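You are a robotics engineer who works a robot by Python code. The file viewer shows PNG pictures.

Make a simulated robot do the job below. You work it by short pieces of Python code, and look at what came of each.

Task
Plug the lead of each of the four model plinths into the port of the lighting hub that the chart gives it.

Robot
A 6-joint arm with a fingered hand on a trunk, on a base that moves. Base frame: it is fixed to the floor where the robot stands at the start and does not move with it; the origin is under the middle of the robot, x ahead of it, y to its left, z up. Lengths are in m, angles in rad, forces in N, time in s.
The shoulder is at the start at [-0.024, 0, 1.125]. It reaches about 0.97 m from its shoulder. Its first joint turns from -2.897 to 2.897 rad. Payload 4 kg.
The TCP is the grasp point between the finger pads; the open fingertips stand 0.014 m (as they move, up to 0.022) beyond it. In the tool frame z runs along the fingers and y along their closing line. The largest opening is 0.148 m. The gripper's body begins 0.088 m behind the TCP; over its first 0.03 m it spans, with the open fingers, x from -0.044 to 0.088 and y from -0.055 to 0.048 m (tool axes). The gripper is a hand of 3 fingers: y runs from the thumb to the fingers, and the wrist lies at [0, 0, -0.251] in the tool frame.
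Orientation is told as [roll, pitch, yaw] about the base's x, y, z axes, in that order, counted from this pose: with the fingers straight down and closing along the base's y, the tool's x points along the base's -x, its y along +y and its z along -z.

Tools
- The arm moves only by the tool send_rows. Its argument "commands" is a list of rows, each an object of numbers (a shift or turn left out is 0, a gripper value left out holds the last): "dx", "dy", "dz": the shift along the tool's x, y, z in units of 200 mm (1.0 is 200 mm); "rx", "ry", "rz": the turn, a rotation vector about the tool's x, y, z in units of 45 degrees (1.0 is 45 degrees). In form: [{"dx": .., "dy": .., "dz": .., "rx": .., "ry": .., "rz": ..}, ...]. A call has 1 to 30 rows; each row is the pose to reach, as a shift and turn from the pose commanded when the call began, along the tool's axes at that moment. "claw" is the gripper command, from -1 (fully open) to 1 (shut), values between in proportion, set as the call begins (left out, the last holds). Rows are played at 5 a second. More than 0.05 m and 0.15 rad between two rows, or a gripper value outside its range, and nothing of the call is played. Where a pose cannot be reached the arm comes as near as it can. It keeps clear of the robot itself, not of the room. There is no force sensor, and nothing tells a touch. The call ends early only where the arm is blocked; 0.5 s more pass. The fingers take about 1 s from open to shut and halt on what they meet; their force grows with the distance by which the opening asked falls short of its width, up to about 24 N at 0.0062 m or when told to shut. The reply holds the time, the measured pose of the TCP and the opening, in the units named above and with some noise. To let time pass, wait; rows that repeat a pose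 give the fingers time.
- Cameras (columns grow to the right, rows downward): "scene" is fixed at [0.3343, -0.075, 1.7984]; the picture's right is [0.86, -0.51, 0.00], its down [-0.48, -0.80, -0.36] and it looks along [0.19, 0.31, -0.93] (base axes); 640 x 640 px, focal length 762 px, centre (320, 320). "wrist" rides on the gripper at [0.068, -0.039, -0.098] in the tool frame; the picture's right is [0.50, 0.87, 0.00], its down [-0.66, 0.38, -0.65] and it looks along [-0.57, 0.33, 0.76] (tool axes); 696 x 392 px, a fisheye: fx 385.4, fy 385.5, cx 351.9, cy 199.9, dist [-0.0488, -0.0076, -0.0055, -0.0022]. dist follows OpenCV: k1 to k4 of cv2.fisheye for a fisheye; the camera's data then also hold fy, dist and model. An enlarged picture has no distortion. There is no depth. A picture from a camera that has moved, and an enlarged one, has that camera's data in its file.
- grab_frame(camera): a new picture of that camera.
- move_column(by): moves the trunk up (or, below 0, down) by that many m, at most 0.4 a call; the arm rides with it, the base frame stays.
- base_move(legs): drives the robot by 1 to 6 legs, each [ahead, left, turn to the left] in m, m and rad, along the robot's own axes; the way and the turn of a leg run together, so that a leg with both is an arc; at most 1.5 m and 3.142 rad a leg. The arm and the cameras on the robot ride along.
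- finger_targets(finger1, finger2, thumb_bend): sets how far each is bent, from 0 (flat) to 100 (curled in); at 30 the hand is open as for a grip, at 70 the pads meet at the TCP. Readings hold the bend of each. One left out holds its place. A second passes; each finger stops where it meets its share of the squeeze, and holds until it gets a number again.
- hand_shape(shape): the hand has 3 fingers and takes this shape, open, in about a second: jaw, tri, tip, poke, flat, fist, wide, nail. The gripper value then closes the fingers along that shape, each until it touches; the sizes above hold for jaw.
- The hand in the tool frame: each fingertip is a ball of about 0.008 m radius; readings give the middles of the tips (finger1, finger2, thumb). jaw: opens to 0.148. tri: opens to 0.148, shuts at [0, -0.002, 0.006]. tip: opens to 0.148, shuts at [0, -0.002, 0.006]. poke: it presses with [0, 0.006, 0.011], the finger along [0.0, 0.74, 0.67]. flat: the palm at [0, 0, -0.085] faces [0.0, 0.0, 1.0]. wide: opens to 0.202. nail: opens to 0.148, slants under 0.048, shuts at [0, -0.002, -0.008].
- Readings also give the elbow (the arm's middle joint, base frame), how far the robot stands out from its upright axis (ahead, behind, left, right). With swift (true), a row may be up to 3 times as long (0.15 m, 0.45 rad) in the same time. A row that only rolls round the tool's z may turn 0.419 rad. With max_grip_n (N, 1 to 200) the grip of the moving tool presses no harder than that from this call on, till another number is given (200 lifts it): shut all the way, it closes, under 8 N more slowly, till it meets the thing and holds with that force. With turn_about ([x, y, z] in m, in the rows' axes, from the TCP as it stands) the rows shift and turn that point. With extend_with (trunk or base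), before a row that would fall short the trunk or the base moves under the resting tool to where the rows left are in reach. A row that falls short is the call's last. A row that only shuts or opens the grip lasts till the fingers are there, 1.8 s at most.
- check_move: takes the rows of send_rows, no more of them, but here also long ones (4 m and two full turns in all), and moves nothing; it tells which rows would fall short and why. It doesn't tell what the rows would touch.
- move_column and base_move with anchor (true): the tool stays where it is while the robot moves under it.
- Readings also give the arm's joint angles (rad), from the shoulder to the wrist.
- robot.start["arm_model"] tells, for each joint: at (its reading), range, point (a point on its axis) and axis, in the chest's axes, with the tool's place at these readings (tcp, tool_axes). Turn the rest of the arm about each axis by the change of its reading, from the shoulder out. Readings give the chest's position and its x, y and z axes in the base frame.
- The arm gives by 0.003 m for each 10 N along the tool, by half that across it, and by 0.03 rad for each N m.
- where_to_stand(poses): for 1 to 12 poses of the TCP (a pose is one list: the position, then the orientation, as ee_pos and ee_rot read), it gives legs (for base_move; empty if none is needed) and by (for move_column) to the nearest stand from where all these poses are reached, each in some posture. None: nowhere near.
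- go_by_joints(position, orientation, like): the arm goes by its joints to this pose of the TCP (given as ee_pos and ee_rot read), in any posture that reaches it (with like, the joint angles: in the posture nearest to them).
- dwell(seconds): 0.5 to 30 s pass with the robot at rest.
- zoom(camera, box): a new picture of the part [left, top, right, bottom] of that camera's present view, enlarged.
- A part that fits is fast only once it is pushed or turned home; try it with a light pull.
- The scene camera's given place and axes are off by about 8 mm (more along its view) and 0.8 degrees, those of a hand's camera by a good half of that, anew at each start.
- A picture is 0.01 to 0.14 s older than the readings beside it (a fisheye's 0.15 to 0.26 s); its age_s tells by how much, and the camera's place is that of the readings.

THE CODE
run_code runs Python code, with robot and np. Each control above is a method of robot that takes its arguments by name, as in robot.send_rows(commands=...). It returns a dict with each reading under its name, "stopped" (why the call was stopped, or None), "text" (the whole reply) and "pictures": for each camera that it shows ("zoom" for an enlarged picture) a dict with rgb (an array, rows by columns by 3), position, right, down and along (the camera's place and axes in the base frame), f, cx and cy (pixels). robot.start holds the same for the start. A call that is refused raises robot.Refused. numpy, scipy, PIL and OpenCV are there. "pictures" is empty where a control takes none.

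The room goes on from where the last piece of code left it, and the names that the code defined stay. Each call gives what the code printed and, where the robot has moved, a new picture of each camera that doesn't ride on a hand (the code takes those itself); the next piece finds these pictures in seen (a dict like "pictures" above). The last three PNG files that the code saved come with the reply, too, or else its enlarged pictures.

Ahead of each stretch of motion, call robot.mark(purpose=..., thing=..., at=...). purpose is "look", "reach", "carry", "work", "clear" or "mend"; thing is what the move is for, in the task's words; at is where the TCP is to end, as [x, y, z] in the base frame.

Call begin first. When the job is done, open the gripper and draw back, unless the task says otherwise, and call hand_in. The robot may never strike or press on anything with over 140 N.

Request:
begin()

```text
The code runs in /workdir/runs/start0.
t: 0.0
ee_pos: [0.3434, -0.0407, 1.1465]
ee_rot: [-0.001, 0.0, 0.0]
width: 0.1477
shape: jaw
bend: [30.0, 30.0, 30.0]
fingertips: [[0.0708, 0.0405, 0.0058], [-0.0713, 0.0405, 0.0057], [-0.0002, -0.0823, 0.005]]
joint angles: [0.122, -0.133, 0.0, 1.981, 0.017, 1.162, -1.7]
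elbow: [0.0161, 0.0001, 1.5004]
trunk travel left (down, up): [-0.275, 0.042]
robot x, y, heading: [-0.005, 0.0066, -0.008]
stands out: [0.426, 0.278, 0.34, 0.26]
chest position: [-0.0546, 0.0006, 1.1288]
chest axes: [[0.9912, 0.0, -0.1322], [0.0, 1.0, 0.0], [0.1322, 0.0, 0.9912]]
at 0 s; pictures: scene
```

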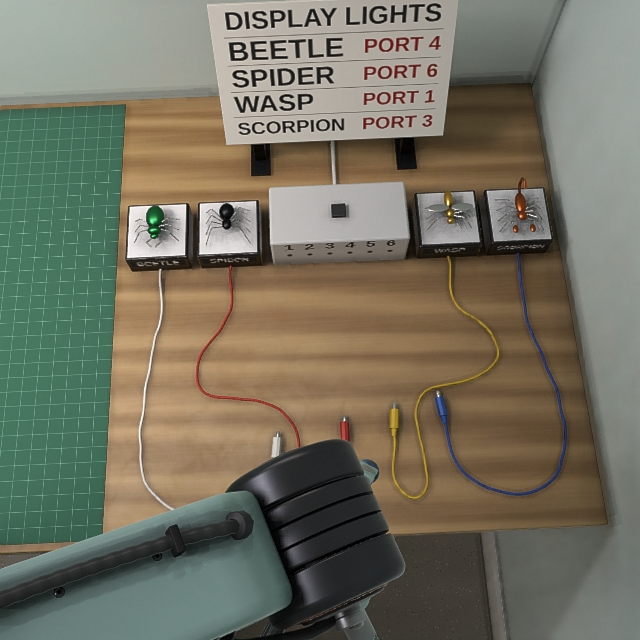

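```python
import json
from PIL import Image
print({k:(v if k!='pictures' else None) for k,v in robot.start.items()})
p=robot.start['pictures']['scene']
print({k:v for k,v in p.items() if k!='rgb'})
def save(p,name):
    Image.fromarray(p['rgb']).save(name)
w=robot.grab_frame(camera='wrist')
print(w['text'])
pw=w['pictures']['wrist']
print({k:v for k,v in pw.items() if k!='rgb'})
save(pw,'w0.png')
z1=robot.zoom(camera='scene',box=[260,160,420,320])['pictures']['zoom']; save(z1,'z1.png')
z2=robot.zoom(camera='scene',box=[250,340,470,560])['pictures']['zoom']; save(z2,'z2.png')
print({k:v for k,v in z1.items() if k!='rgb'}, z1['rgb'].shape)
```

```text
{'stopped': None, 'text': 't: 0.0\nee_pos: [0.3434, -0.0407, 1.1465]\nee_rot: [-0.001, 0.0, 0.0]\nwidth: 0.1477\nshape: jaw\nbend: [30.0, 30.0, 30.0]\nfingertips: [[0.0708, 0.0405, 0.0058], [-0.0713, 0.0405, 0.0057], [-0.0002, -0.0823, 0.005]]\njoint angles: [0.122, -0.133, 0.0, 1.981, 0.017, 1.162, -1.7]\nelbow: [0.0161, 0.0001, 1.5004]\ntrunk travel left (down, up): [-0.275, 0.042]\nrobot x, y, heading: [-0.005, 0.0066, -0.008]\nstands out: [0.426, 0.278, 0.34, 0.26]\nchest position: [-0.0546, 0.0006, 1.1288]\nchest axes: [[0.9912, 0.0, -0.1322], [0.0, 1.0, 0.0], [0.1322, 0.0, 0.9912]]', 't': 0.0, 'ee_pos': [0.3434, -0.0407, 1.1465], 'ee_rot': [-0.001, 0.0, 0.0], 'width': 0.1477, 'shape': 'jaw', 'bend': [30.0, 30.0, 30.0], 'fingertips': [[0.0708, 0.0405, 0.0058], [-0.0713, 0.0405, 0.0057], [-0.0002, -0.0823, 0.005]], 'joint angles': [0.122, -0.133, 0.0, 1.981, 0.017, 1.162, -1.7], 'elbow': [0.0161, 0.0001, 1.5004], 'trunk travel left (down, up)': [-0.275, 0.042], 'robot x, y, heading': [-0.005, 0.0066, -0.008], 'stands out': [0.426, 0.278, 0.34, 0.26], 'chest position': [-0.0546, 0.0006, 1.1288], 'chest axes': [[0.9912, 0.0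, -0.1322], [0.0, 1.0, 0.0], [0.1322, 0.0, 0.9912]], 'pictures': None, 'arm_model': {'at': [0.12287, -0.13317, 0.0, 1.98008, 0.01763, 1.16274, -1.6996], 'range': [[-2.86234, 2.86234], [-1.46608, 2.05949], [0.0, 0.0], [0.03491, 2.56563], [-2.86234, 2.86234], [-2.00713, 2.00713], [-3.00197, 3.00197]], 'point': [[0.03, 0.0, -0.1675], [0.03, 0.0, 0.0], [0.0152, 0.0018, 0.1113], [0.0181, 0.0015, 0.3761], [0.134, -0.0128, 0.3826], [0.3584, -0.0406, 0.3185], [0.3676, -0.0406, 0.2491]], 'axis': [[0.0, 0.0, -1.0], [0.1226, 0.9925, 0.0], [0.0, 0.0, 0.0], [0.1226, 0.9925, 0.0], [0.9548, -0.118, -0.2727], [0.1274, 0.9917, 0.017], [0.1325, 0.0, -0.9912]], 'slides': [False, False, False, False, False, False, False], 'tcp': [0.3916, -0.0406, 0.07], 'tool_axes': [[-0.9912, 0.0, -0.1325], [0.0, 1.0, 0.0], [0.1325, 0.0, -0.9912]]}}
{'position': array([ 0.3343, -0.075 ,  1.7984]), 'right': array([ 0.8599, -0.5104,  0.    ]), 'down': array([-0.4755, -0.801 , -0.3638]), 'along': array([ 0.1857,  0.3128, -0.9315]), 'f': 762.1, 'cx': 320.0, 'cy': 320.0, 'age_s': 0.038}
taken
{'position': array([ 0.2742, -0.0805,  1.2451]), 'right': array([-0.4994,  0.8663,  0.0009]), 'down': array([0.6549, 0.3769, 0.655 ]), 'along': array([ 0.5671,  0.3277, -0.7556]), 'f': 385.4, 'cx': 351.9, 'cy': 199.9, 'fy': 385.5, 'dist': array([-0.0488, -0.0076, -0.0055, -0.0022]), 'model': 'fisheye', 'age_s': 0.211}
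{'position': array([ 0.3343, -0.075 ,  1.7984]), 'right': array([ 0.8599, -0.5104,  0.    ]), 'down': array([-0.4755, -0.801 , -0.3638]), 'along': array([ 0.1857,  0.3128, -0.9315]), 'f': 3048.5, 'cx': 240.0, 'cy': 640.0, 'age_s': 0.038} (640, 640, 3)
at 0 s; pictures: w0.png, z1.png, z2.png
```

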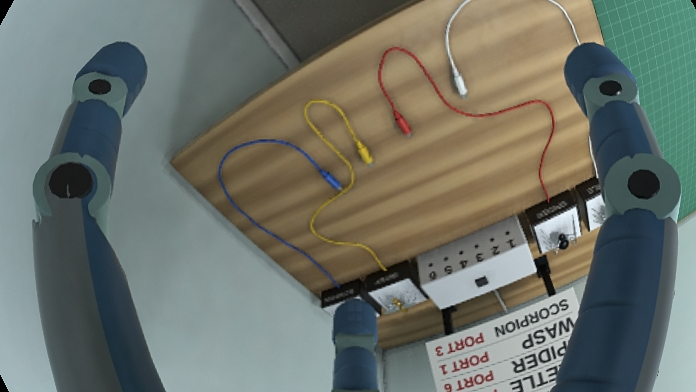

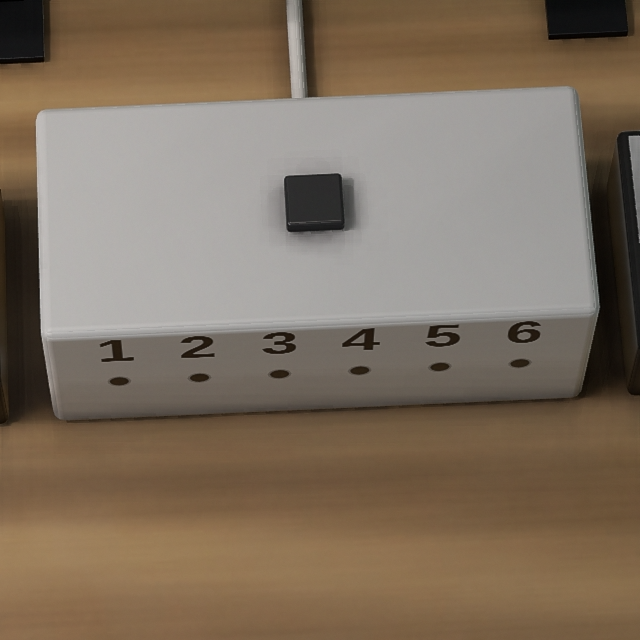

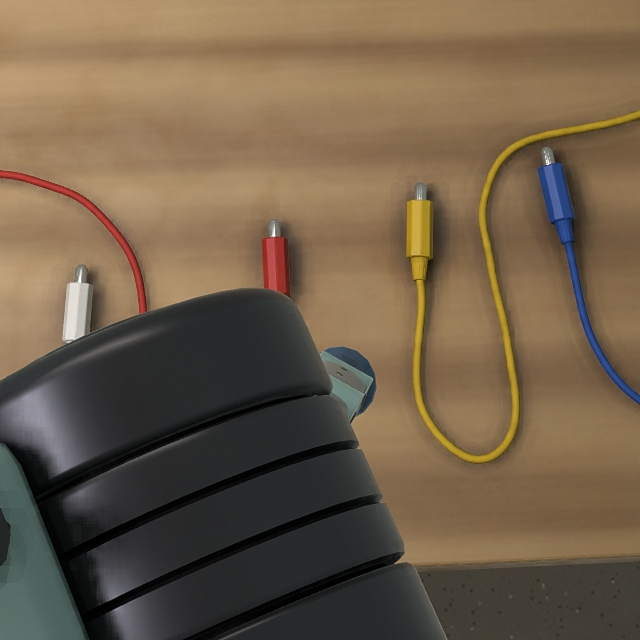

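```python
def zoom(cam,box,name=None):
    r=robot.zoom(camera=cam,box=box)['pictures']['zoom']
    if name: save(r,name)
    return r
za=zoom('scene',[115,170,275,330],'za.png')
zb=zoom('scene',[405,160,565,320],'zb.png')
zc=zoom('wrist',[410,170,560,320],'zc.png')
print({k:v for k,v in zc.items() if k!='rgb'}, zc['rgb'].shape)
```

```text
{'position': array([ 0.2742, -0.0805,  1.2451]), 'right': array([-0.4994,  0.8663,  0.0009]), 'down': array([0.6549, 0.3769, 0.655 ]), 'along': array([ 0.5671,  0.3277, -0.7556]), 'f': 1425.3, 'cx': -217.3, 'cy': 147.0, 'age_s': 0.211} (696, 696, 3)
at 0 s; pictures: za.png, zb.png, zc.png
```

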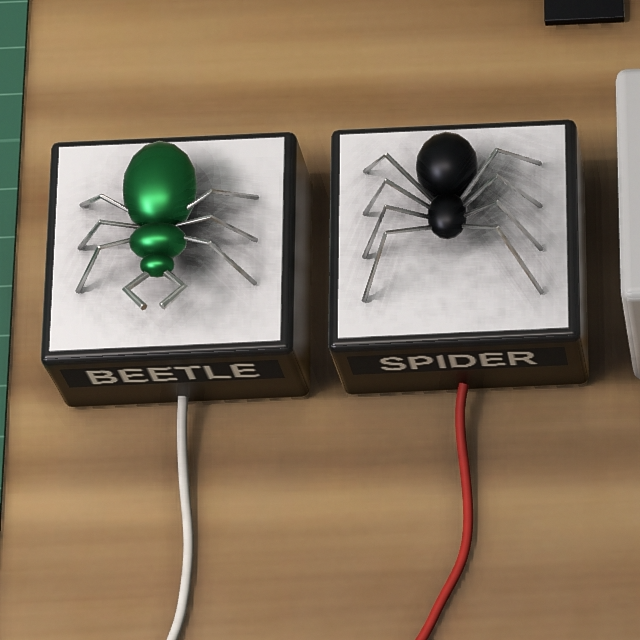

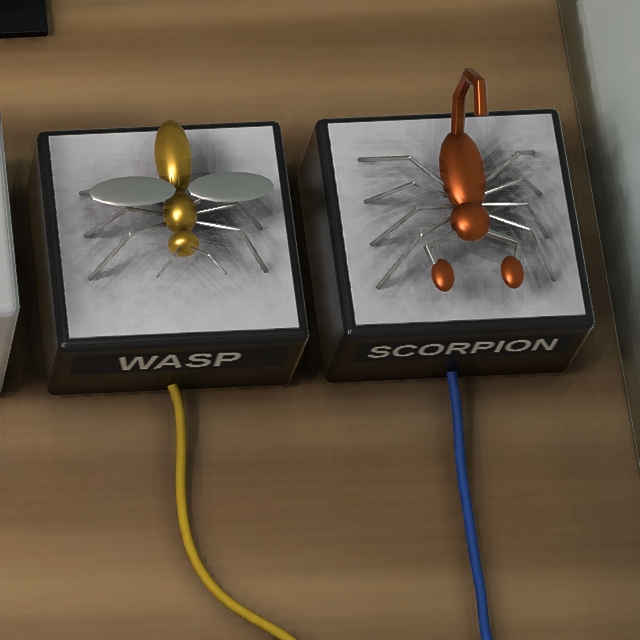

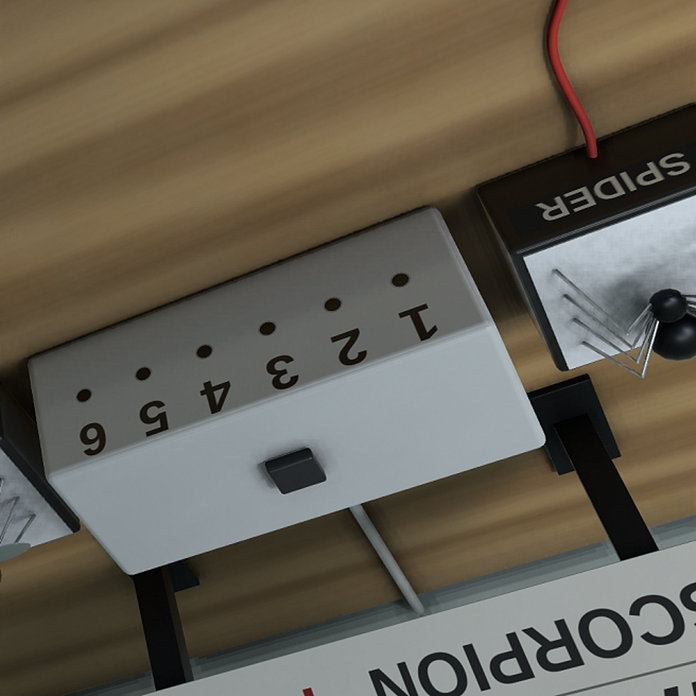

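```python
zd=zoom('wrist',[300,110,400,210],'zd.png')
ze=zoom('wrist',[380,50,480,150],'ze.png')
zf=zoom('scene',[365,370,472,477],'zf.png')
for z in (zd,ze,zf): print({k:v for k,v in z.items() if k!='rgb'}, z['rgb'].shape)
```

```text
{'position': array([ 0.2742, -0.0805,  1.2451]), 'right': array([-0.4994,  0.8663,  0.0009]), 'down': array([0.6549, 0.3769, 0.655 ]), 'along': array([ 0.5671,  0.3277, -0.7556]), 'f': 2596.4, 'cx': 361.2, 'cy': 625.1, 'age_s': 0.211} (696, 696, 3)
{'position': array([ 0.2742, -0.0805,  1.2451]), 'right': array([-0.4994,  0.8663,  0.0009]), 'down': array([0.6549, 0.3769, 0.655 ]), 'along': array([ 0.5671,  0.3277, -0.7556]), 'f': 2294.3, 'cx': -162.1, 'cy': 995.1, 'age_s': 0.211} (696, 696, 3)
{'position': array([ 0.3343, -0.075 ,  1.7984]), 'right': array([ 0.8599, -0.5104,  0.    ]), 'down': array([-0.4755, -0.801 , -0.3638]), 'along': array([ 0.1857,  0.3128, -0.9315]), 'f': 4558.6, 'cx': -269.2, 'cy': -299.1, 'age_s': 0.038} (640, 640, 3)
at 0 s; pictures: zd.png, ze.png, zf.png
```

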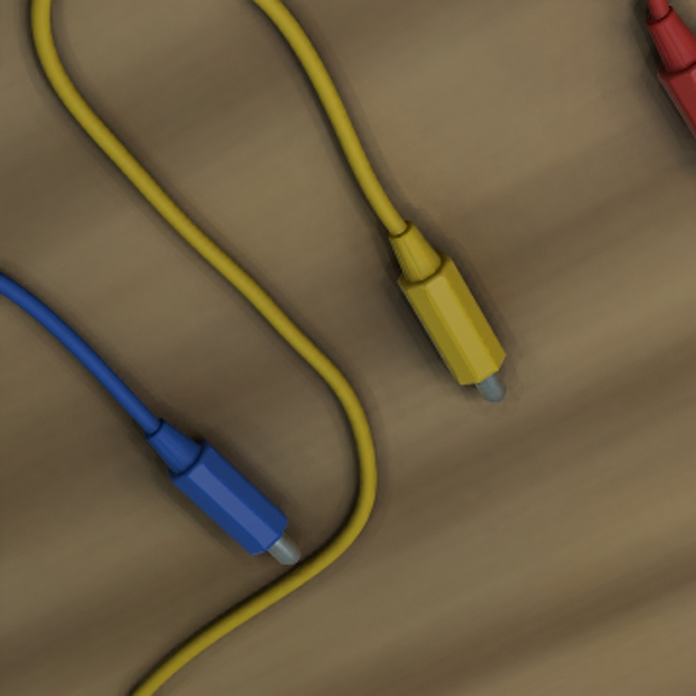

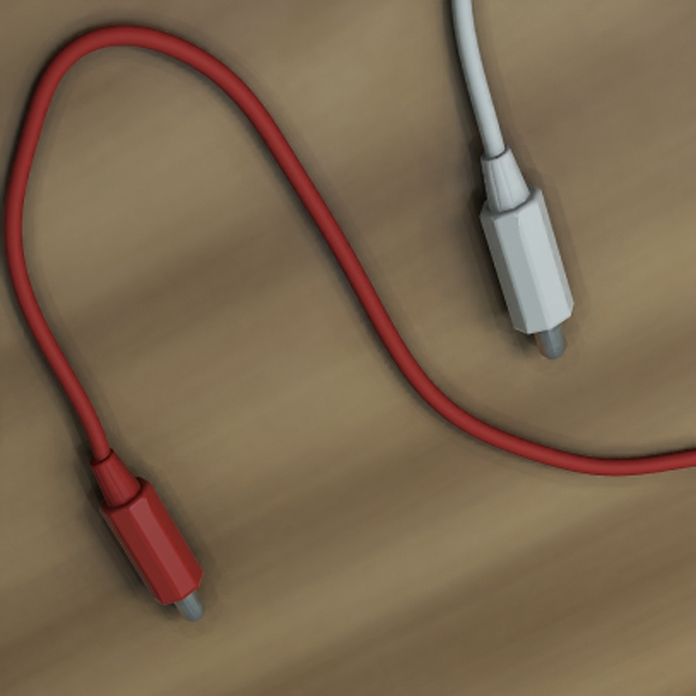

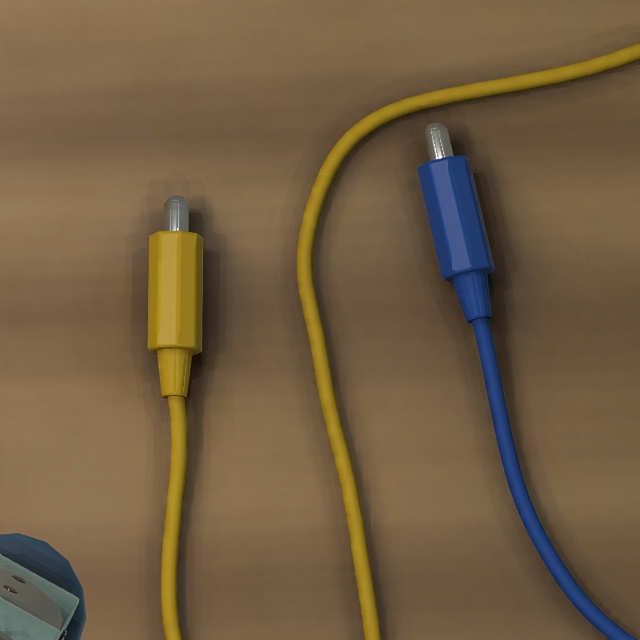

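```python
import cv2
from scipy.spatial.transform import Rotation as Rot
np.set_printoptions(precision=4,suppress=True,linewidth=150)
def ray(p,u,v):
    if p.get('model')=='fisheye':
        K=np.array([[p['f'],0,p['cx']],[0,p['fy'],p['cy']],[0,0,1]])
        x,y=cv2.fisheye.undistortPoints(np.array([[[u,v]]],float),K,np.array(p['dist'],float))[0,0]
    else:
        x=(u-p['cx'])/p['f'];y=(v-p['cy'])/p['f']
    d=x*np.array(p['right'])+y*np.array(p['down'])+np.array(p['along'])
    return np.array(p['position'],float),d/np.linalg.norm(d)
def tri(*rays):
    A=np.zeros((3,3));b=np.zeros(3)
    for o,d in rays:
        M=np.eye(3)-np.outer(d,d);A+=M;b+=M@o
    x=np.linalg.solve(A,b)
    return x,[float(np.linalg.norm(np.cross(x-o,d))) for o,d in rays]
def onz(p,u,v,z):
    o,d=ray(p,u,v);return o+d*(z-o[2])/d[2]
def blobs(p,guess,r=14,):
    g=p['rgb'].astype(float).mean(2);out=[]
    for u,v in guess:
        u0,v0=int(round(u))-r,int(round(v))-r
        s=g[v0:v0+2*r+1,u0:u0+2*r+1]
        bg=np.median(np.r_[s[0],s[-1],s[:,0],s[:,-1]]);lo=np.percentile(s,2)
        w=np.clip((bg-s)/(bg-lo),0,1);w[w<0.25]=0
        yy,xx=np.mgrid[:s.shape[0],:s.shape[1]]
        out.append((u0+(w*xx).sum()/w.sum()+.5,v0+(w*yy).sum()/w.sum()+.5,w.sum()))
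    return np.array(out)
ps=blobs(z1,[(119,381),(199,377),(279,374),(359,370),(439,367),(519,363)])
pwp=blobs(zc,[(400,280),(333,304),(267,328),(204,351),(143,374),(84,396)])
print(ps,pwp)
P=[]
for a,b in zip(ps,pwp):
    x,e=tri(ray(z1,*a[:2]),ray(zc,*b[:2]));print(x,e);P.append(x)
P=np.array(P);print(np.linalg.norm(np.diff(P,axis=0),axis=1))
print('hub corners')
for a,b in [((44,334),(492,322)),((597,311),(48,475)),((38,112),(546,445)),((577,87),(128,574)),((58,419),(436,206)),((582,397),(28,358))]:
    print(tri(ray(z1,*a),ray(zc,*b)))
print('plugs')
print('y tip',tri(ray(zf,177,196),ray(zd,496,400)))
print('y tail',tri(ray(zf,175,396),ray(zd,400,231)))
print('b tip',tri(ray(zf,435,123),ray(zd,296,561)))
print('b tail',tri(ray(zf,480,319),ray(zd,154,429)))
print('r tip',tri(ray(z2,274,219),ray(ze,196,619)))
print('w tip',tri(ray(z2,82,264),ray(ze,555,358)))
```

```text
[[119.3721 381.3849 125.2876]
 [199.5787 377.7216 123.1733]
 [279.5994 374.1871 123.7257]
 [359.7984 370.549  124.6456]
 [439.8757 366.9526 121.5936]
 [520.0223 363.3374 123.6114]] [[400.2483 279.984  171.8302]
 [332.7492 304.6212 158.7491]
 [267.4893 328.5466 155.5334]
 [204.3682 351.5661 148.0271]
 [143.2226 373.9033 140.1789]
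 [ 84.0425 395.5066 135.6253]]
[0.5346 0.366  0.8199] [0.009895566008497374, 0.009895566008497137]
[0.561  0.3536 0.8182] [0.009453013914323028, 0.009453013914322999]
[0.5873 0.3408 0.8169] [0.00896732403571612, 0.008967324035716151]
[0.6138 0.328  0.8155] [0.008519808020955557, 0.008519808020955361]
[0.6402 0.315  0.8144] [0.00804145089656512, 0.008041450896565282]
[0.6667 0.3018 0.8135] [0.007591325099398218, 0.007591325099398293]
[0.0292 0.0293 0.0294 0.0295 0.0296]
hub corners
(array([0.5132, 0.379 , 0.8554]), [0.01014900696008064, 0.010149006960080632])
(array([0.6896, 0.2924, 0.8474]), [0.007239335656391672, 0.0072393356563917625])
(array([0.5532, 0.4534, 0.8619]), [0.010046145864287502, 0.010046145864287632])
(array([0.7298, 0.3696, 0.8529]), [0.007944818212984222, 0.007944818212984147])
(array([0.5132, 0.3788, 0.7876]), [0.011132806279722018, 0.011132806279722093])
(array([0.692 , 0.2934, 0.7749]), [0.008120355413548826, 0.008120355413548585])
plugs
y tip (array([0.5642, 0.1168, 0.7632]), [0.005126536127661164, 0.00512653612766113])
y tail (array([0.5404, 0.0781, 0.7545]), [0.004589867825224118, 0.004589867825224052])
b tip (array([0.6262, 0.0999, 0.7655]), [0.004336138686529958, 0.004336138686529828])
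b tail (array([0.6112, 0.0553, 0.76  ]), [0.0030798741641268504, 0.003079874164126903])
r tip (array([0.4924, 0.1385, 0.7626]), [0.007053535935179997, 0.007053535935179844])
w tip (array([0.3984, 0.1642, 0.7708]), [0.009722658844515682, 0.009722658844515748])
at 0 s; pictures: none, as the robot has not moved
```

```python
f1=zoom('wrist',[50,20,170,140],'f1.png')
f2=zoom('wrist',[545,20,665,140],'f2.png')
f3=zoom('wrist',[300,280,412,392],'f3.png')
for z in (f1,f2,f3): print({k:v for k,v in z.items() if k!='rgb'}, z['rgb'].shape)
def proj(p,X):
    d=np.array(X,float)-np.array(p['position'])
    x,y,z=d@np.array(p['right']),d@np.array(p['down']),d@np.array(p['along'])
    if p.get('model')=='fisheye':
        r=np.hypot(x,y);th=np.arctan2(r,z);k=p['dist']
        td=th*(1+k[0]*th**2+k[1]*th**4+k[2]*th**6+k[3]*th**8)
        return np.array([p['f']*td*x/r+p['cx'],p['fy']*td*y/r+p['cy']])
    return np.array([p['f']*x/z+p['cx'],p['f']*y/z+p['cy']])
R0=np.diag([-1.,1,-1])
def Rof(rpy): return Rot.from_euler('xyz',rpy).as_matrix()@R0
def rpyof(R): return Rot.from_matrix(R@R0.T).as_euler('xyz')
s=robot.start
for t,z in zip(s['fingertips'],(f2,f3,f1)):
    X=np.array(s['ee_pos'])+Rof(s['ee_rot'])@np.array(t)
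    print(proj(z,X),proj(pw,X),np.linalg.norm(X-z['position']))
print([m for m in dir(robot) if not m.startswith('_')])
print(w.keys())
```

```text
{'position': array([ 0.2742, -0.0805,  1.2451]), 'right': array([-0.4994,  0.8663,  0.0009]), 'down': array([0.6549, 0.3769, 0.655 ]), 'along': array([ 0.5671,  0.3277, -0.7556]), 'f': 957.5, 'cx': 1196.8, 'cy': 786.8, 'age_s': 0.211} (696, 696, 3)
{'position': array([ 0.2742, -0.0805,  1.2451]), 'right': array([-0.4994,  0.8663,  0.0009]), 'down': array([0.6549, 0.3769, 0.655 ]), 'along': array([ 0.5671,  0.3277, -0.7556]), 'f': 879.1, 'cx': -494.7, 'cy': 766.3, 'age_s': 0.211} (696, 696, 3)
{'position': array([ 0.2742, -0.0805,  1.2451]), 'right': array([-0.4994,  0.8663,  0.0009]), 'down': array([0.6549, 0.3769, 0.655 ]), 'along': array([ 0.5671,  0.3277, -0.7556]), 'f': 2002.4, 'cx': 323.7, 'cy': -423.3, 'age_s': 0.211} (696, 696, 3)
[ 97.4091 436.0191] [567.9324  79.3649] 0.13174798949117222
[316.1091 161.0008] [350.4841 308.9132] 0.1925470350455304
[535.5897 432.2923] [131.4783  81.6903] 0.13167742868582688
['Refused', 'start']
dict_keys(['stopped', 'text', 'taken', 'pictures'])
at 0 s; pictures: f1.png, f2.png, f3.png
```

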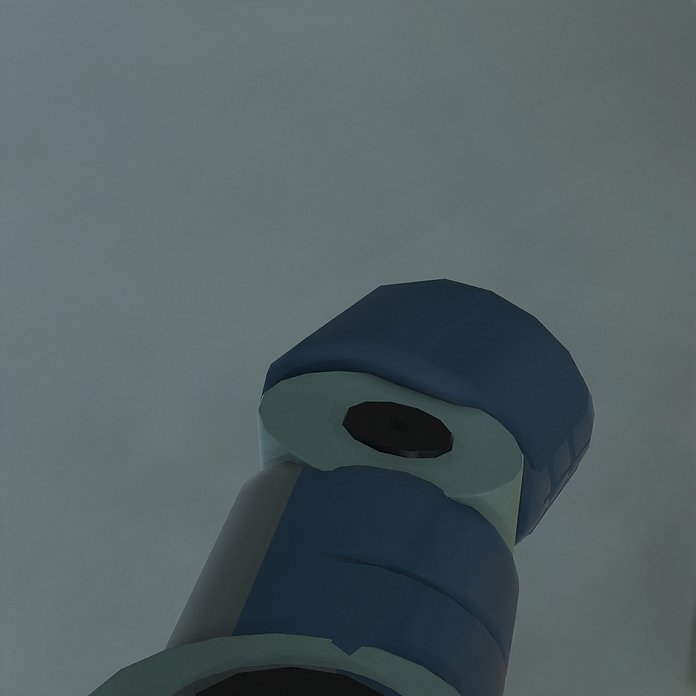

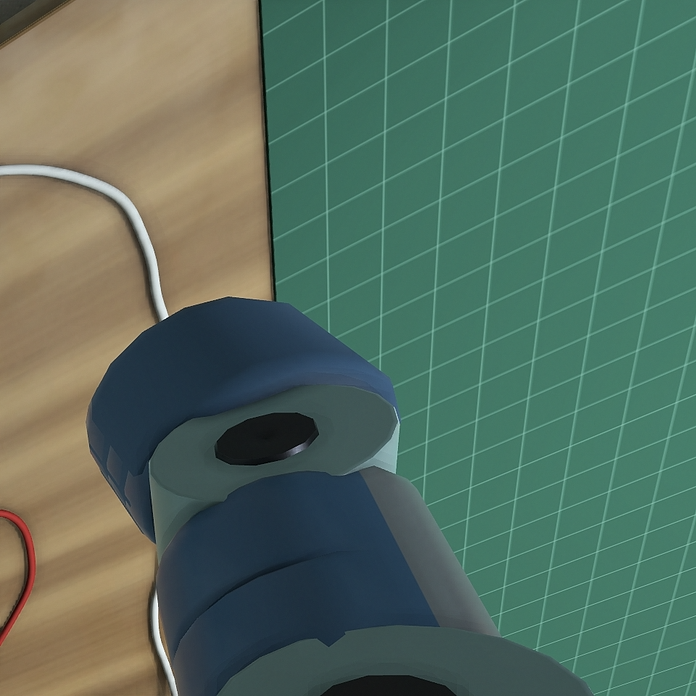

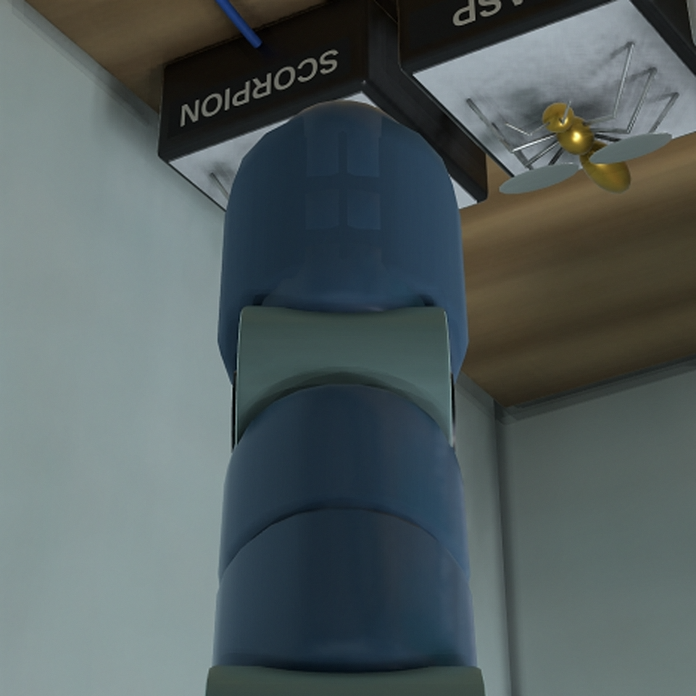

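```python
U=np.array([-np.sqrt(3)/2,.5,0]);V=np.array([.5,np.sqrt(3)/2,0]);W=np.array([0,0,1.])
Z=np.array([0,0,1.])
def Rgrip(psi,th,roll=0.,pitch=0.):
    a=np.cos(th)*U+np.sin(th)*W; d=np.cos(th)*W-np.sin(th)*U
    A=np.array([np.cos(psi),np.sin(psi),0]);L=np.array([-np.sin(psi),np.cos(psi),0])
    R=np.c_[A,L,-Z]@np.c_[a,V,d].T
    return Rot.from_rotvec(-L*pitch).as_matrix()@Rot.from_rotvec(A*roll).as_matrix()@R
sc=robot.start['pictures']['scene']
for nm,p_,a,b in [('red',z2,(274,219),(277,292)),('white',z2,(82,264),(75,341)),('yel',zf,(177,196),(175,396)),('blue',zf,(435,123),(480,319))]:
    A=onz(p_,*a,0.765);B=onz(p_,*b,0.765);d=A-B
    print(nm,A,B,np.degrees(np.arctan2(d[1],d[0])),np.linalg.norm(d))
for nm,p_,a,b in [('red',ze,(196,619),(102,456)),('white',ze,(555,358),(496,154)),('yel',zd,(496,400),(400,231)),('blue',zd,(296,561),(154,429))]:
    A=onz(p_,*a,0.765);B=onz(p_,*b,0.765);d=A-B
    print(nm,A,B,np.degrees(np.arctan2(d[1],d[0])),np.linalg.norm(d))
A=onz(z1,*ps[0,:2],0.815);B=onz(z1,*ps[5,:2],0.815);d=B-A;print(A,B,np.degrees(np.arctan2(d[1],d[0]))+90,np.linalg.norm(d)/5)
A=onz(zc,*pwp[0,:2],0.815);B=onz(zc,*pwp[5,:2],0.815);d=B-A;print(A,B,np.degrees(np.arctan2(d[1],d[0]))+90,np.linalg.norm(d)/5)
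TH=np.radians(22)
poses=[]
for pos,psi,roll in [((0.48,0.115,0.77),60,0),((0.385,0.14,0.77),54,0),((0.55,0.09,0.77),58,0),((0.617,0.075,0.77),72,0),((0.66,0.285,0.815),63,0),((0.527,0.35,0.815),63,0),((0.606,0.312,0.815),63,35)]:
    poses.append(list(pos)+list(rpyof(Rgrip(np.radians(psi),TH,np.radians(roll)))))
print(np.array(poses))
r=robot.where_to_stand(poses=[[float(x) for x in p] for p in poses]);print(r['text'])
zg=zoom('scene',[190,0,480,200],'zg.png')
zh=zoom('wrist',[400,240,620,392],'zh.png')
```

```text
red [0.4967 0.1328 0.765 ] [0.4796 0.102  0.765 ] 60.943032614198394 0.0352314185943417
white [0.4072 0.1606 0.765 ] [0.3863 0.1304 0.765 ] 55.327655361996115 0.03665926084667474
yel [0.5665 0.1121 0.765 ] [0.5406 0.0726 0.765 ] 56.710387719821234 0.04735870305527971
blue [0.6282 0.0961 0.765 ] [0.6109 0.0518 0.765 ] 68.69618256210913 0.04757304173562678
red [0.4866 0.1427 0.765 ] [0.462  0.0984 0.765 ] 60.9186093610168 0.05069573698364324
white [0.3916 0.1725 0.765 ] [0.3628 0.1307 0.765 ] 55.41361718700203 0.05066647288739162
yel [0.5605 0.1204 0.765 ] [0.5326 0.0787 0.765 ] 56.31495503937821 0.050220981084474106
blue [0.6247 0.104  0.765 ] [0.6066 0.0567 0.765 ] 69.0837334536256 0.050658929512210536
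[0.544  0.3628 0.815 ] [0.6712 0.2956 0.815 ] 62.173944958796284 0.02878373017852956
[0.5294 0.3769 0.815 ] [0.6604 0.3062 0.815 ] 61.641299359316754 0.029766105434076172
[[ 0.48    0.115   0.77    0.1993 -0.3304  0.4903]
 [ 0.385   0.14    0.77    0.1993 -0.3304  0.3855]
 [ 0.55    0.09    0.77    0.1993 -0.3304  0.4554]
 [ 0.617   0.075   0.77    0.1993 -0.3304  0.6997]
 [ 0.66    0.285   0.815   0.1993 -0.3304  0.5426]
 [ 0.527   0.35    0.815   0.1993 -0.3304  0.5426]
 [ 0.606   0.312   0.815   0.708   0.021   0.4613]]
legs: [[0.3, -0.225, 0.0]]
by: 0.0
at 0 s; pictures: scene, zg.png, zh.png
```

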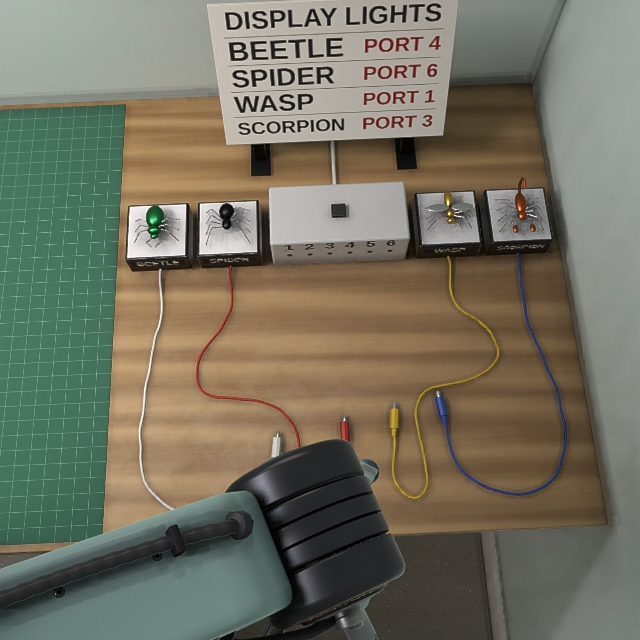

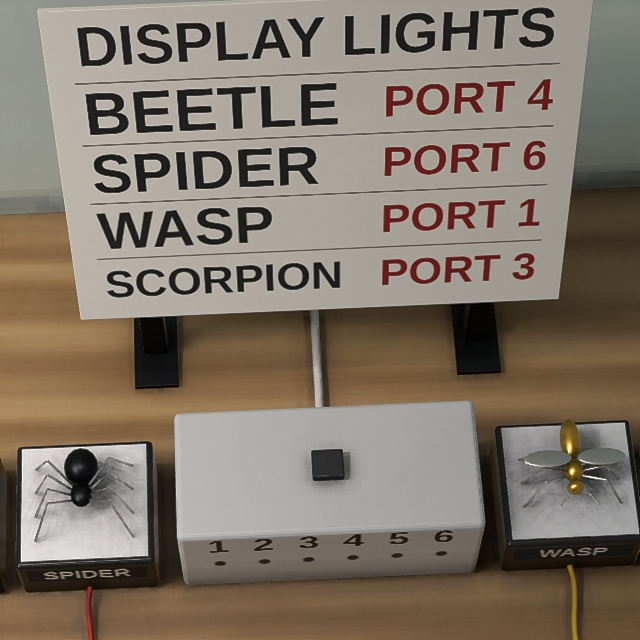

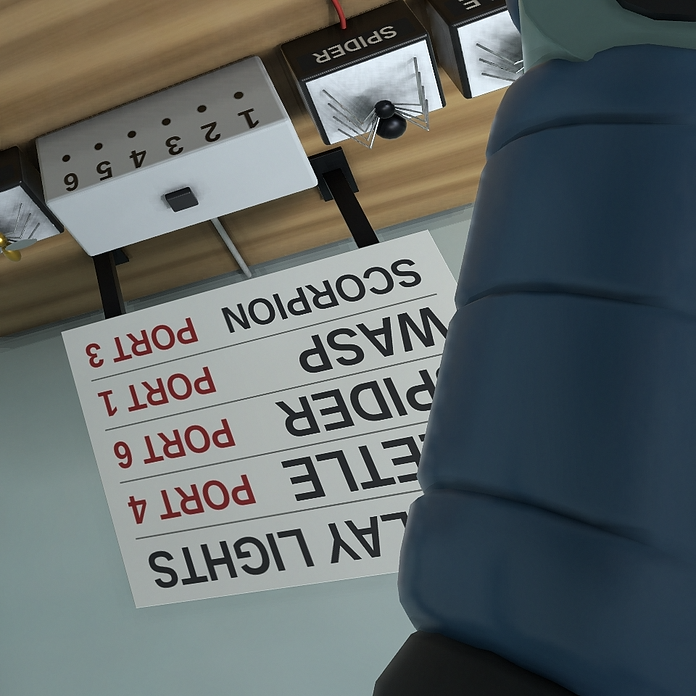

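```python
cur={'p':np.array(s['ee_pos']),'R':Rof(s['ee_rot'])}
def row(p0,R0_,p,R):
    d=R0_.T@(np.array(p)-p0)/0.2; r=Rot.from_matrix(R0_.T@R).as_rotvec()/(np.pi/4)
    return dict(dx=float(d[0]),dy=float(d[1]),dz=float(d[2]),rx=float(r[0]),ry=float(r[1]),rz=float(r[2]))
for p in poses:
    r=robot.where_to_stand(poses=[[float(x) for x in p]]);print(np.array(p),r['text'].replace('\n',' '))
    r=robot.check_move(commands=[row(cur['p'],cur['R'],p[:3],Rof(p[3:]))]);print('   ',r['text'])
# table front edge
for uv in [(0,548),(105,541),(410,531),(607,524),(533,85)]:
    print(uv,onz(sc,*uv,0.758))
for uv in [(495,535),(507,640)]: print(uv,onz(sc,*uv,0.0))
```

```text
[ 0.48    0.115   0.77    0.1993 -0.3304  0.4903] legs: [] by: 0.0
    would fall short: row 1 (row 1: joint 6 at its end (1 is at the shoulder); short by 0.037 m and 0.07 rad; another posture of the arm reaches the last pose; with extend_with the robot looks for a place from which the rows are in reach)
fingertips at the last pose, as now bent (base frame): [[0.401, 0.12, 0.75], [0.519, 0.183, 0.796], [0.524, 0.049, 0.75]]
[ 0.385   0.14    0.77    0.1993 -0.3304  0.3855] legs: [] by: 0.0
    would fall short: row 1 (row 1: joint 6 at its end (1 is at the shoulder); short by 0.095 m and 0.14 rad; another posture of the arm reaches the last pose; with extend_with the robot looks for a place from which the rows are in reach)
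fingertips at the last pose, as now bent (base frame): [[0.306, 0.153, 0.75], [0.431, 0.204, 0.796], [0.421, 0.07, 0.75]]
[ 0.55    0.09    0.77    0.1993 -0.3304  0.4554] legs: [] by: 0.0
    every row is in reach
fingertips at the last pose, as now bent (base frame): [[0.471, 0.098, 0.75], [0.591, 0.157, 0.796], [0.591, 0.023, 0.75]]
[ 0.617   0.075   0.77    0.1993 -0.3304  0.6997] legs: [[0.075, -0.075, 0.0]] by: 0.0
    every row is in reach
fingertips at the last pose, as now bent (base frame): [[0.538, 0.063, 0.75], [0.641, 0.15, 0.796], [0.673, 0.02, 0.75]]
[ 0.66    0.285   0.815   0.1993 -0.3304  0.5426] legs: [[0.15, -0.075, 0.0]] by: 0.0
    every row is in reach
fingertips at the last pose, as now bent (base frame): [[0.58, 0.286, 0.795], [0.695, 0.355, 0.841], [0.707, 0.221, 0.795]]
[ 0.527   0.35    0.815   0.1993 -0.3304  0.5426] legs: [] by: 0.0
    every row is in reach
fingertips at the last pose, as now bent (base frame): [[0.447, 0.351, 0.795], [0.562, 0.42, 0.841], [0.574, 0.286, 0.795]]
[0.606  0.312  0.815  0.708  0.021  0.4613] legs: [[0.225, -0.075, 0.0]] by: -0.1
    would fall short: row 1 (row 1: the arm is stretched; short by 0.014 m and 0.017 rad; no clear posture reaches the last pose from here; it does with the base 0.1 m ahead and 0.0 to the left; it does with the tool turned by [0.087, -0.175, -0.175] rad about the base axes; with extend_with the robot looks for a place from which the rows are in reach)
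fingertips at the last pose, as now bent (base frame): [[0.527, 0.312, 0.84], [0.654, 0.376, 0.837], [0.631, 0.26, 0.758]]
(0, 548) [0.0167 0.2125 0.758 ]
(105, 541) [0.1389 0.1502 0.758 ]
(410, 531) [ 0.4911 -0.044   0.758 ]
(607, 524) [ 0.7208 -0.1699  0.758 ]
(533, 85) [1.0615 0.4547 0.758 ]
(495, 535) [ 0.7673 -0.1278  0.    ]
(507, 640) [ 0.6611 -0.3218  0.    ]
at 0 s; pictures: scene
```

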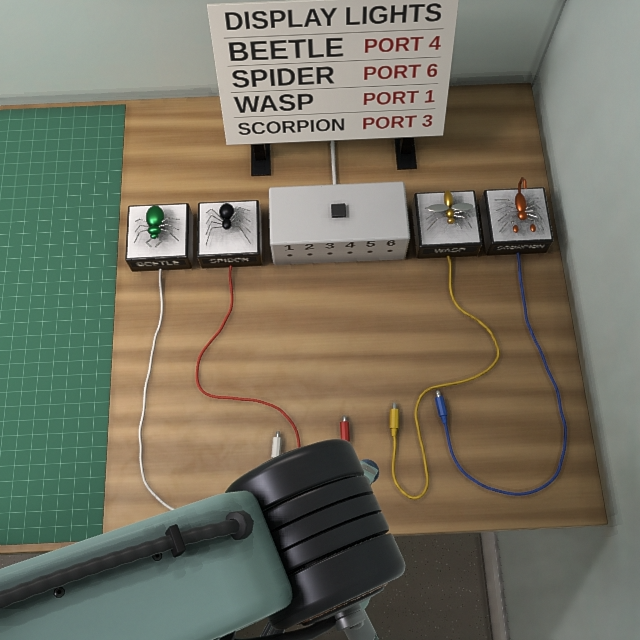

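```python
from scipy.optimize import least_squares
am=robot.start['arm_model']
AT=np.array(am['at']);PT=np.array(am['point']);AX=np.array(am['axis']);RG=np.array(am['range'])
T0=np.array(am['tcp']);TA=np.array(am['tool_axes']).T
def fk(q,cp,cR,full=False):
    R=np.eye(3);t=np.zeros(3);pts=[]
    for i in range(7):
        pts.append(cp+cR@(R@PT[i]+t))
        if i==2: continue
        Ri=Rot.from_rotvec(AX[i]/np.linalg.norm(AX[i])*(q[i]-AT[i])).as_matrix()
        t=R@(PT[i]-Ri@PT[i])+t;R=R@Ri
    if full: return pts
    return cp+cR@(R@T0+t),cR@R@TA
CP=np.array(s['chest position']);CR=np.array(s['chest axes']).T
print(fk(np.array(s['joint angles']),CP,CR))
idx=[0,1,3,4,5,6]
def ik(p,R,q0,cp=None,cR=None,lim=False):
    cp=CP if cp is None else cp;cR=CR if cR is None else cR
    def f(x):
        q=np.zeros(7);q[idx]=x;a,b=fk(q,cp,cR)
        return np.r_[a-p,0.3*Rot.from_matrix(b@R.T).as_rotvec()]
    r=least_squares(f,np.array(q0)[idx]);q=np.zeros(7);q[idx]=r.x
    return q,np.linalg.norm(r.fun)
q0=np.array(s['joint angles'])
for p in poses:
    print(np.array(p[:3]),*ik(np.array(p[:3]),Rof(p[3:]),q0))
print(RG.T)
print(np.array(fk(q0,CP,CR,True)))
```

```text
(array([ 0.3427, -0.0398,  1.146 ]), array([[-1.    , -0.0015, -0.0001],
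       [-0.0015,  1.    , -0.0004],
       [ 0.0001, -0.0004, -1.    ]]))
[0.48  0.115 0.77 ] [-0.0703  0.7873  0.      1.9231 -1.8098 -0.3161 -0.1696] 5.651299613310797e-15
[0.385 0.14  0.77 ] [-0.171   0.7117  0.      2.2485 -0.8289 -0.3326 -0.9881] 7.4454068948291894e-09
[0.55 0.09 0.77] [-0.0181  0.8702  0.      1.6731  0.9266  0.4007 -2.8937] 6.960071109152721e-15
[0.617 0.075 0.77 ] [ 0.024   1.0281  0.      1.269   0.6045  0.6901 -2.7953] 2.4457278727292865e-12
[0.66  0.285 0.815] [-0.3009  1.1111  0.      0.9334  0.3557  0.731  -2.0913] 2.8173977704700054e-13
[0.527 0.35  0.815] [-0.4762  0.8719  0.      1.498  -2.6821 -0.377   1.0527] 4.2429309257912696e-11
[0.606 0.312 0.815] [-0.2291  1.5032  0.      0.2108  0.6529  1.5015 -1.9032] 0.009456155252901168
[[-2.8623 -1.4661  0.      0.0349 -2.8623 -2.0071 -3.002 ]
 [ 2.8623  2.0595  0.      2.5656  2.8623  2.0071  3.002 ]]
[[-0.047   0.0006  0.9588]
 [-0.0249  0.0006  1.1248]
 [-0.0248  0.0024  1.2371]
 [ 0.0131  0.0021  1.4992]
 [ 0.1289 -0.0121  1.4902]
 [ 0.3427 -0.0397  1.3967]
 [ 0.3427 -0.0397  1.3267]]
at 0 s; pictures: none, as the robot has not moved
```

```python
def Av(psi): return np.array([np.cos(psi),np.sin(psi),0])
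def Lv(psi): return np.array([-np.sin(psi),np.cos(psi),0])
rad=np.radians
def seq(th,off=(0,0),roll=-30,verbose=True):
    cp=CP+np.array([*off,0])
    picks={'red':((0.478,0.113,0.77),61),'white':((0.383,0.143,0.77),55.4),'yel':((0.548,0.093,0.77),56.5),'blue':((0.617,0.075,0.77),69)}
    p1=np.array([0.535,0.368,0.815]);A=Av(rad(62));L=Lv(rad(62))
    port=lambda k,b: p1-L*0.0293*(k-1)-A*b
    K=[]
    for nm,k,ro in [('red',6,0),('yel',1,0)]+([('white',4,0),('blue',3,roll)] if roll<0 else [('blue',3,0),('white',4,roll)]):
        pp,ps_=picks[nm];pp=np.array(pp)
        K+=[(nm+' up',pp+Z*0.09,ps_,0),(nm,pp,ps_,0),(nm+' lift',pp+Z*0.05,ps_,0),('pre%d'%k,port(k,0.05),62,ro),('in%d'%k,port(k,0.01),62,ro),('out',port(k,0.06)+Z*0.06,62,ro)]
    q=np.array([-0.07,0.6,0,1.9,-2.2,-0.4,0.2]);pl=None
    for nm,p,ps_,ro in K:
        R=Rgrip(rad(ps_),th,rad(ro));mn=9
        if pl is not None:
            rv=Rot.from_matrix(R@pl[1].T).as_rotvec()
            for t in np.linspace(0,1,7)[1:-1]:
                q,e=ik(pl[0]+(p-pl[0])*t,Rot.from_rotvec(rv*t).as_matrix()@pl[1],q,cp);mn=min(mn,abs(q[5]))
        q,e=ik(p,R,q,cp);pl=(p,R)
        print('%-11s'%nm,q,round(e,4),round(mn,2))
seq(rad(22),roll=-35);print();seq(rad(22),off=(0.06,-0.02),roll=35)
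print(robot.check_move(commands=[row(cur['p'],cur['R'],np.array([0.465,0.09,0.89]),Rgrip(rad(61),TH))])['text'])
```

```text
red up      [-0.066   0.5716  0.      1.9799 -2.2119 -0.3932  0.2368] 0.0 9
red         [-0.0644  0.7864  0.      1.9258 -1.8214 -0.3231 -0.1806] 0.0 0.33
red lift    [-0.0653  0.665   0.      1.9636 -2.0443 -0.3525  0.0563] 0.0 0.33
pre6        [-0.2672  1.0223  0.      1.1277 -2.7257 -0.6383  0.9646] 0.0 0.37
in6         [-0.3102  1.1115  0.      0.9336 -2.7952 -0.722   1.0816] 0.0 0.65
out         [-0.259   0.8975  0.      1.1956 -2.7503 -0.6934  0.9904] 0.0 0.69
yel up      [-0.027   0.671   0.      1.7433 -2.4157 -0.4749  0.5019] 0.0 0.49
yel         [-0.0264  0.8643  0.      1.6899 -2.1862 -0.3811  0.2497] 0.0 0.39
yel lift    [-0.0267  0.7544  0.      1.7272 -2.3183 -0.4268  0.3935] 0.0 0.39
pre1        [-0.4494  0.8221  0.      1.6149 -2.577  -0.3215  0.9348] 0.0 0.32
in1         [-0.4899  0.885   0.      1.469  -2.7207 -0.3819  1.1194] 0.0 0.33
out         [-0.4447  0.6875  0.      1.6707 -2.6773 -0.3917  1.0381] 0.0 0.38
white up    [-0.1811  0.4485  0.      2.3087 -1.4825 -0.2468 -0.3238] 0.0 0.23
white       [-0.1755  0.7119  0.      2.248  -0.8517 -0.3323 -0.9852] 0.0 0.25
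white lift  [-0.1786  0.5648  0.      2.2902 -1.129  -0.2736 -0.6918] 0.0 0.28
pre4        [-0.3331  0.9242  0.      1.3573 -2.6724 -0.497   0.9485] 0.0 0.24
in4         [-0.3759  0.9969  0.      1.1953 -2.761  -0.5646  1.0818] 0.0 0.51
out         [-0.326   0.7972  0.      1.4172 -2.7179 -0.5599  0.996 ] 0.0 0.56
blue up     [ 0.022   0.844   0.      1.3543 -2.595  -0.7527  0.4756] 0.0 0.58
blue        [ 0.0216  1.0174  0.      1.2949 -2.5211 -0.6572  0.379 ] 0.0 0.67
blue lift   [ 0.0218  0.9176  0.      1.3366 -2.5616 -0.7053  0.4309] 0.0 0.66
pre3        [-0.5609  0.8594  0.      1.7463 -2.1976  0.4128  0.4042] 0.0 0.08
in3         [-0.5972  0.9137  0.      1.6037 -1.9614  0.3871  0.1809] 0.0 0.39
out         [-0.5594  0.7121  0.      1.8209 -2.0506  0.3738  0.2437] 0.0 0.38

red up      [-0.1256  0.4942  0.      2.1787 -1.905  -0.309  -0.0346] 0.0 9
red         [-0.1221  0.7351  0.      2.1215 -1.3164 -0.3026 -0.6536] 0.0 0.29
red lift    [-0.124   0.5999  0.      2.1613 -1.6254 -0.2923 -0.3286] 0.0 0.29
pre6        [-0.3257  0.902   0.      1.4083 -2.6426 -0.4741  0.9093] 0.0 0.29
in6         [-0.3695  0.9706  0.      1.2543 -2.7367 -0.5363  1.0488] 0.0 0.48
out         [-0.3183  0.7744  0.      1.4661 -2.6957 -0.5388  0.9644] 0.0 0.53
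yel up      [-0.0737  0.5774  0.      1.9658 -2.2092 -0.3661  0.3165] 0.0 0.38
yel         [-0.072   0.7908  0.      1.9118 -1.7858 -0.2993 -0.132 ] 0.0 0.31
yel lift    [-0.0729  0.6702  0.      1.9495 -2.028  -0.3265  0.1233] 0.0 0.3
pre1        [-0.5355  0.7585  0.      1.7894 -2.4141 -0.2015  0.8375] 0.0 0.2
in1         [-0.5738  0.8158  0.      1.6506 -2.6631 -0.2563  1.1246] 0.0 0.21
out         [-0.5331  0.6159  0.      1.8439 -2.6237 -0.2743  1.051 ] 0.0 0.26
blue up     [-0.0121  0.7194  0.      1.6322 -2.4929 -0.6111  0.3729] 0.0 0.31
blue        [-0.0119  0.9053  0.      1.5781 -2.3547 -0.5117  0.2098] 0.0 0.53
blue lift   [-0.012   0.7992  0.      1.616  -2.4327 -0.5616  0.3006] 0.0 0.52
pre3        [-0.4435  0.8036  0.      1.6598 -2.5263 -0.3016  0.8767] 0.0 0.33
in3         [-0.485   0.8639  0.      1.5186 -2.685  -0.3574  1.0774] 0.0 0.31
out         [-0.4386  0.6675  0.      1.7145 -2.6449 -0.3726  0.9984] 0.0 0.36
white up    [-0.28    0.3988  0.      2.4764 -0.9159 -0.2605 -0.8115] 0.0 0.19
white       [-0.2697  0.7     0.      2.4088 -0.5082 -0.4427 -1.2541] 0.0 0.29
white lift  [-0.2753  0.5334  0.      2.4556 -0.6616 -0.3422 -1.0822] 0.0 0.36
pre4        [-0.2404  1.1098  0.      1.0747 -2.4069 -1.1401  0.951 ] 0.0 0.3
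in4         [-0.2841  1.1997  0.      0.8742 -2.4267 -1.1984  1.0608] 0.0 1.15
out         [-0.2318  0.975   0.      1.1681 -2.4214 -1.1758  0.9751] 0.0 1.18
every row is in reach
fingertips at the last pose, as now bent (base frame): [[0.385, 0.094, 0.87], [0.503, 0.159, 0.916], [0.51, 0.025, 0.87]]
at 0 s; pictures: scene
```

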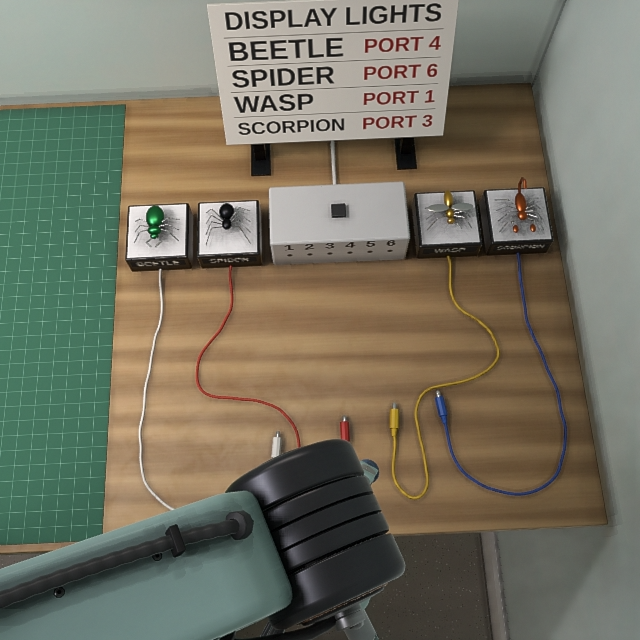

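```python
pA=np.array([0.478,0.113,0.765])-Av(rad(61))*0.09+Z*0.125
RA=Rgrip(rad(61),TH)
qA,e=ik(pA,RA,[-0.07,0.6,0,1.9,-2.0,-0.4,0.0]);print(pA,qA,e)
path=np.array([fk(q0+(qA-q0)*t,CP,CR)[0] for t in np.linspace(0,1,9)]);print(path)
assert path[:,2].min()>0.87
robot.mark(purpose='reach',thing='plug of the spider plinth (red lead)',at=[float(x) for x in pA])
r=robot.go_by_joints(position=[float(x) for x in pA],orientation=[float(x) for x in rpyof(RA)],like=[float(x) for x in qA])
print(r['text']);last=r
```

```text
[0.4344 0.0343 0.89  ] [ 0.1176  0.4407  0.      2.1293 -2.2017 -0.4634  0.0569] 2.963708111884489e-13
[[ 0.3427 -0.0398  1.146 ]
 [ 0.3832 -0.1021  1.1214]
 [ 0.4299 -0.1432  1.1068]
 [ 0.4786 -0.1568  1.0923]
 [ 0.5203 -0.1421  1.069 ]
 [ 0.5439 -0.1045  1.033 ]
 [ 0.5395 -0.054   0.9859]
 [ 0.5023 -0.0035  0.9349]
 [ 0.4344  0.0343  0.89  ]]
t: 3.1
ee_pos: [0.4343, 0.0336, 0.8895]
ee_rot: [0.2, -0.326, 0.511]
width: 0.1477
shape: jaw
bend: [30.0, 30.0, 30.0]
fingertips: [[0.0708, 0.0405, 0.0058], [-0.0713, 0.0405, 0.0057], [-0.0002, -0.0823, 0.005]]
joint angles: [0.115, 0.442, 0.0, 2.129, -2.208, -0.463, 0.065]
elbow: [0.2082, -0.0198, 1.4194]
trunk travel left (down, up): [-0.275, 0.042]
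robot x, y, heading: [-0.005, 0.0066, -0.008]
stands out: [0.491, 0.278, 0.34, 0.26]
chest position: [-0.0546, 0.0005, 1.1288]
chest axes: [[0.9912, 0.0, -0.1322], [0.0, 1.0, 0.0001], [0.1322, -0.0001, 0.9912]]
at 3 s; pictures: scene
```

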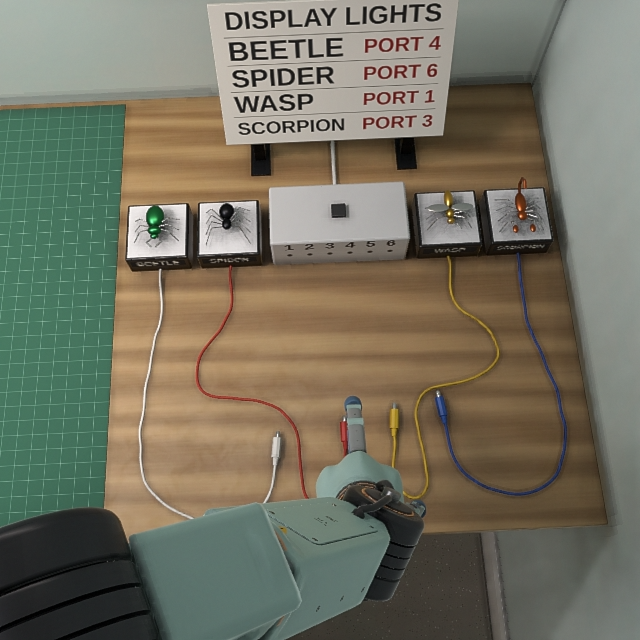

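```python
def grab(name=None):
    p=robot.grab_frame(camera='wrist')['pictures']['wrist']
    if name: save(p,name)
    return p
wA=grab('wA.png');print({k:v for k,v in wA.items() if k!='rgb'})
rdA=last
def boxat(p,X,h):
    u,v=proj(p,X);H,Wd=p['rgb'].shape[:2]
    u=min(max(u,h),Wd-h);v=min(max(v,h),H-h)
    return [int(u-h),int(v-h),int(u+h),int(v+h)]
zA1=zoom('wrist',boxat(wA,P.mean(0),100),'zA1.png')
zA2=zoom('wrist',boxat(wA,[0.48,0.115,0.765],58),'zA2.png')
```

```text
{'position': array([ 0.3804, -0.0625,  0.951 ]), 'right': array([-0.8754,  0.4834,  0.0018]), 'down': array([0.2232, 0.4008, 0.8886]), 'along': array([ 0.4288,  0.7783, -0.4587]), 'f': 385.4, 'cx': 351.9, 'cy': 199.9, 'fy': 385.5, 'dist': array([-0.0488, -0.0076, -0.0055, -0.0022]), 'model': 'fisheye', 'age_s': 0.213}
at 3 s; pictures: wA.png, zA1.png, zA2.png
```

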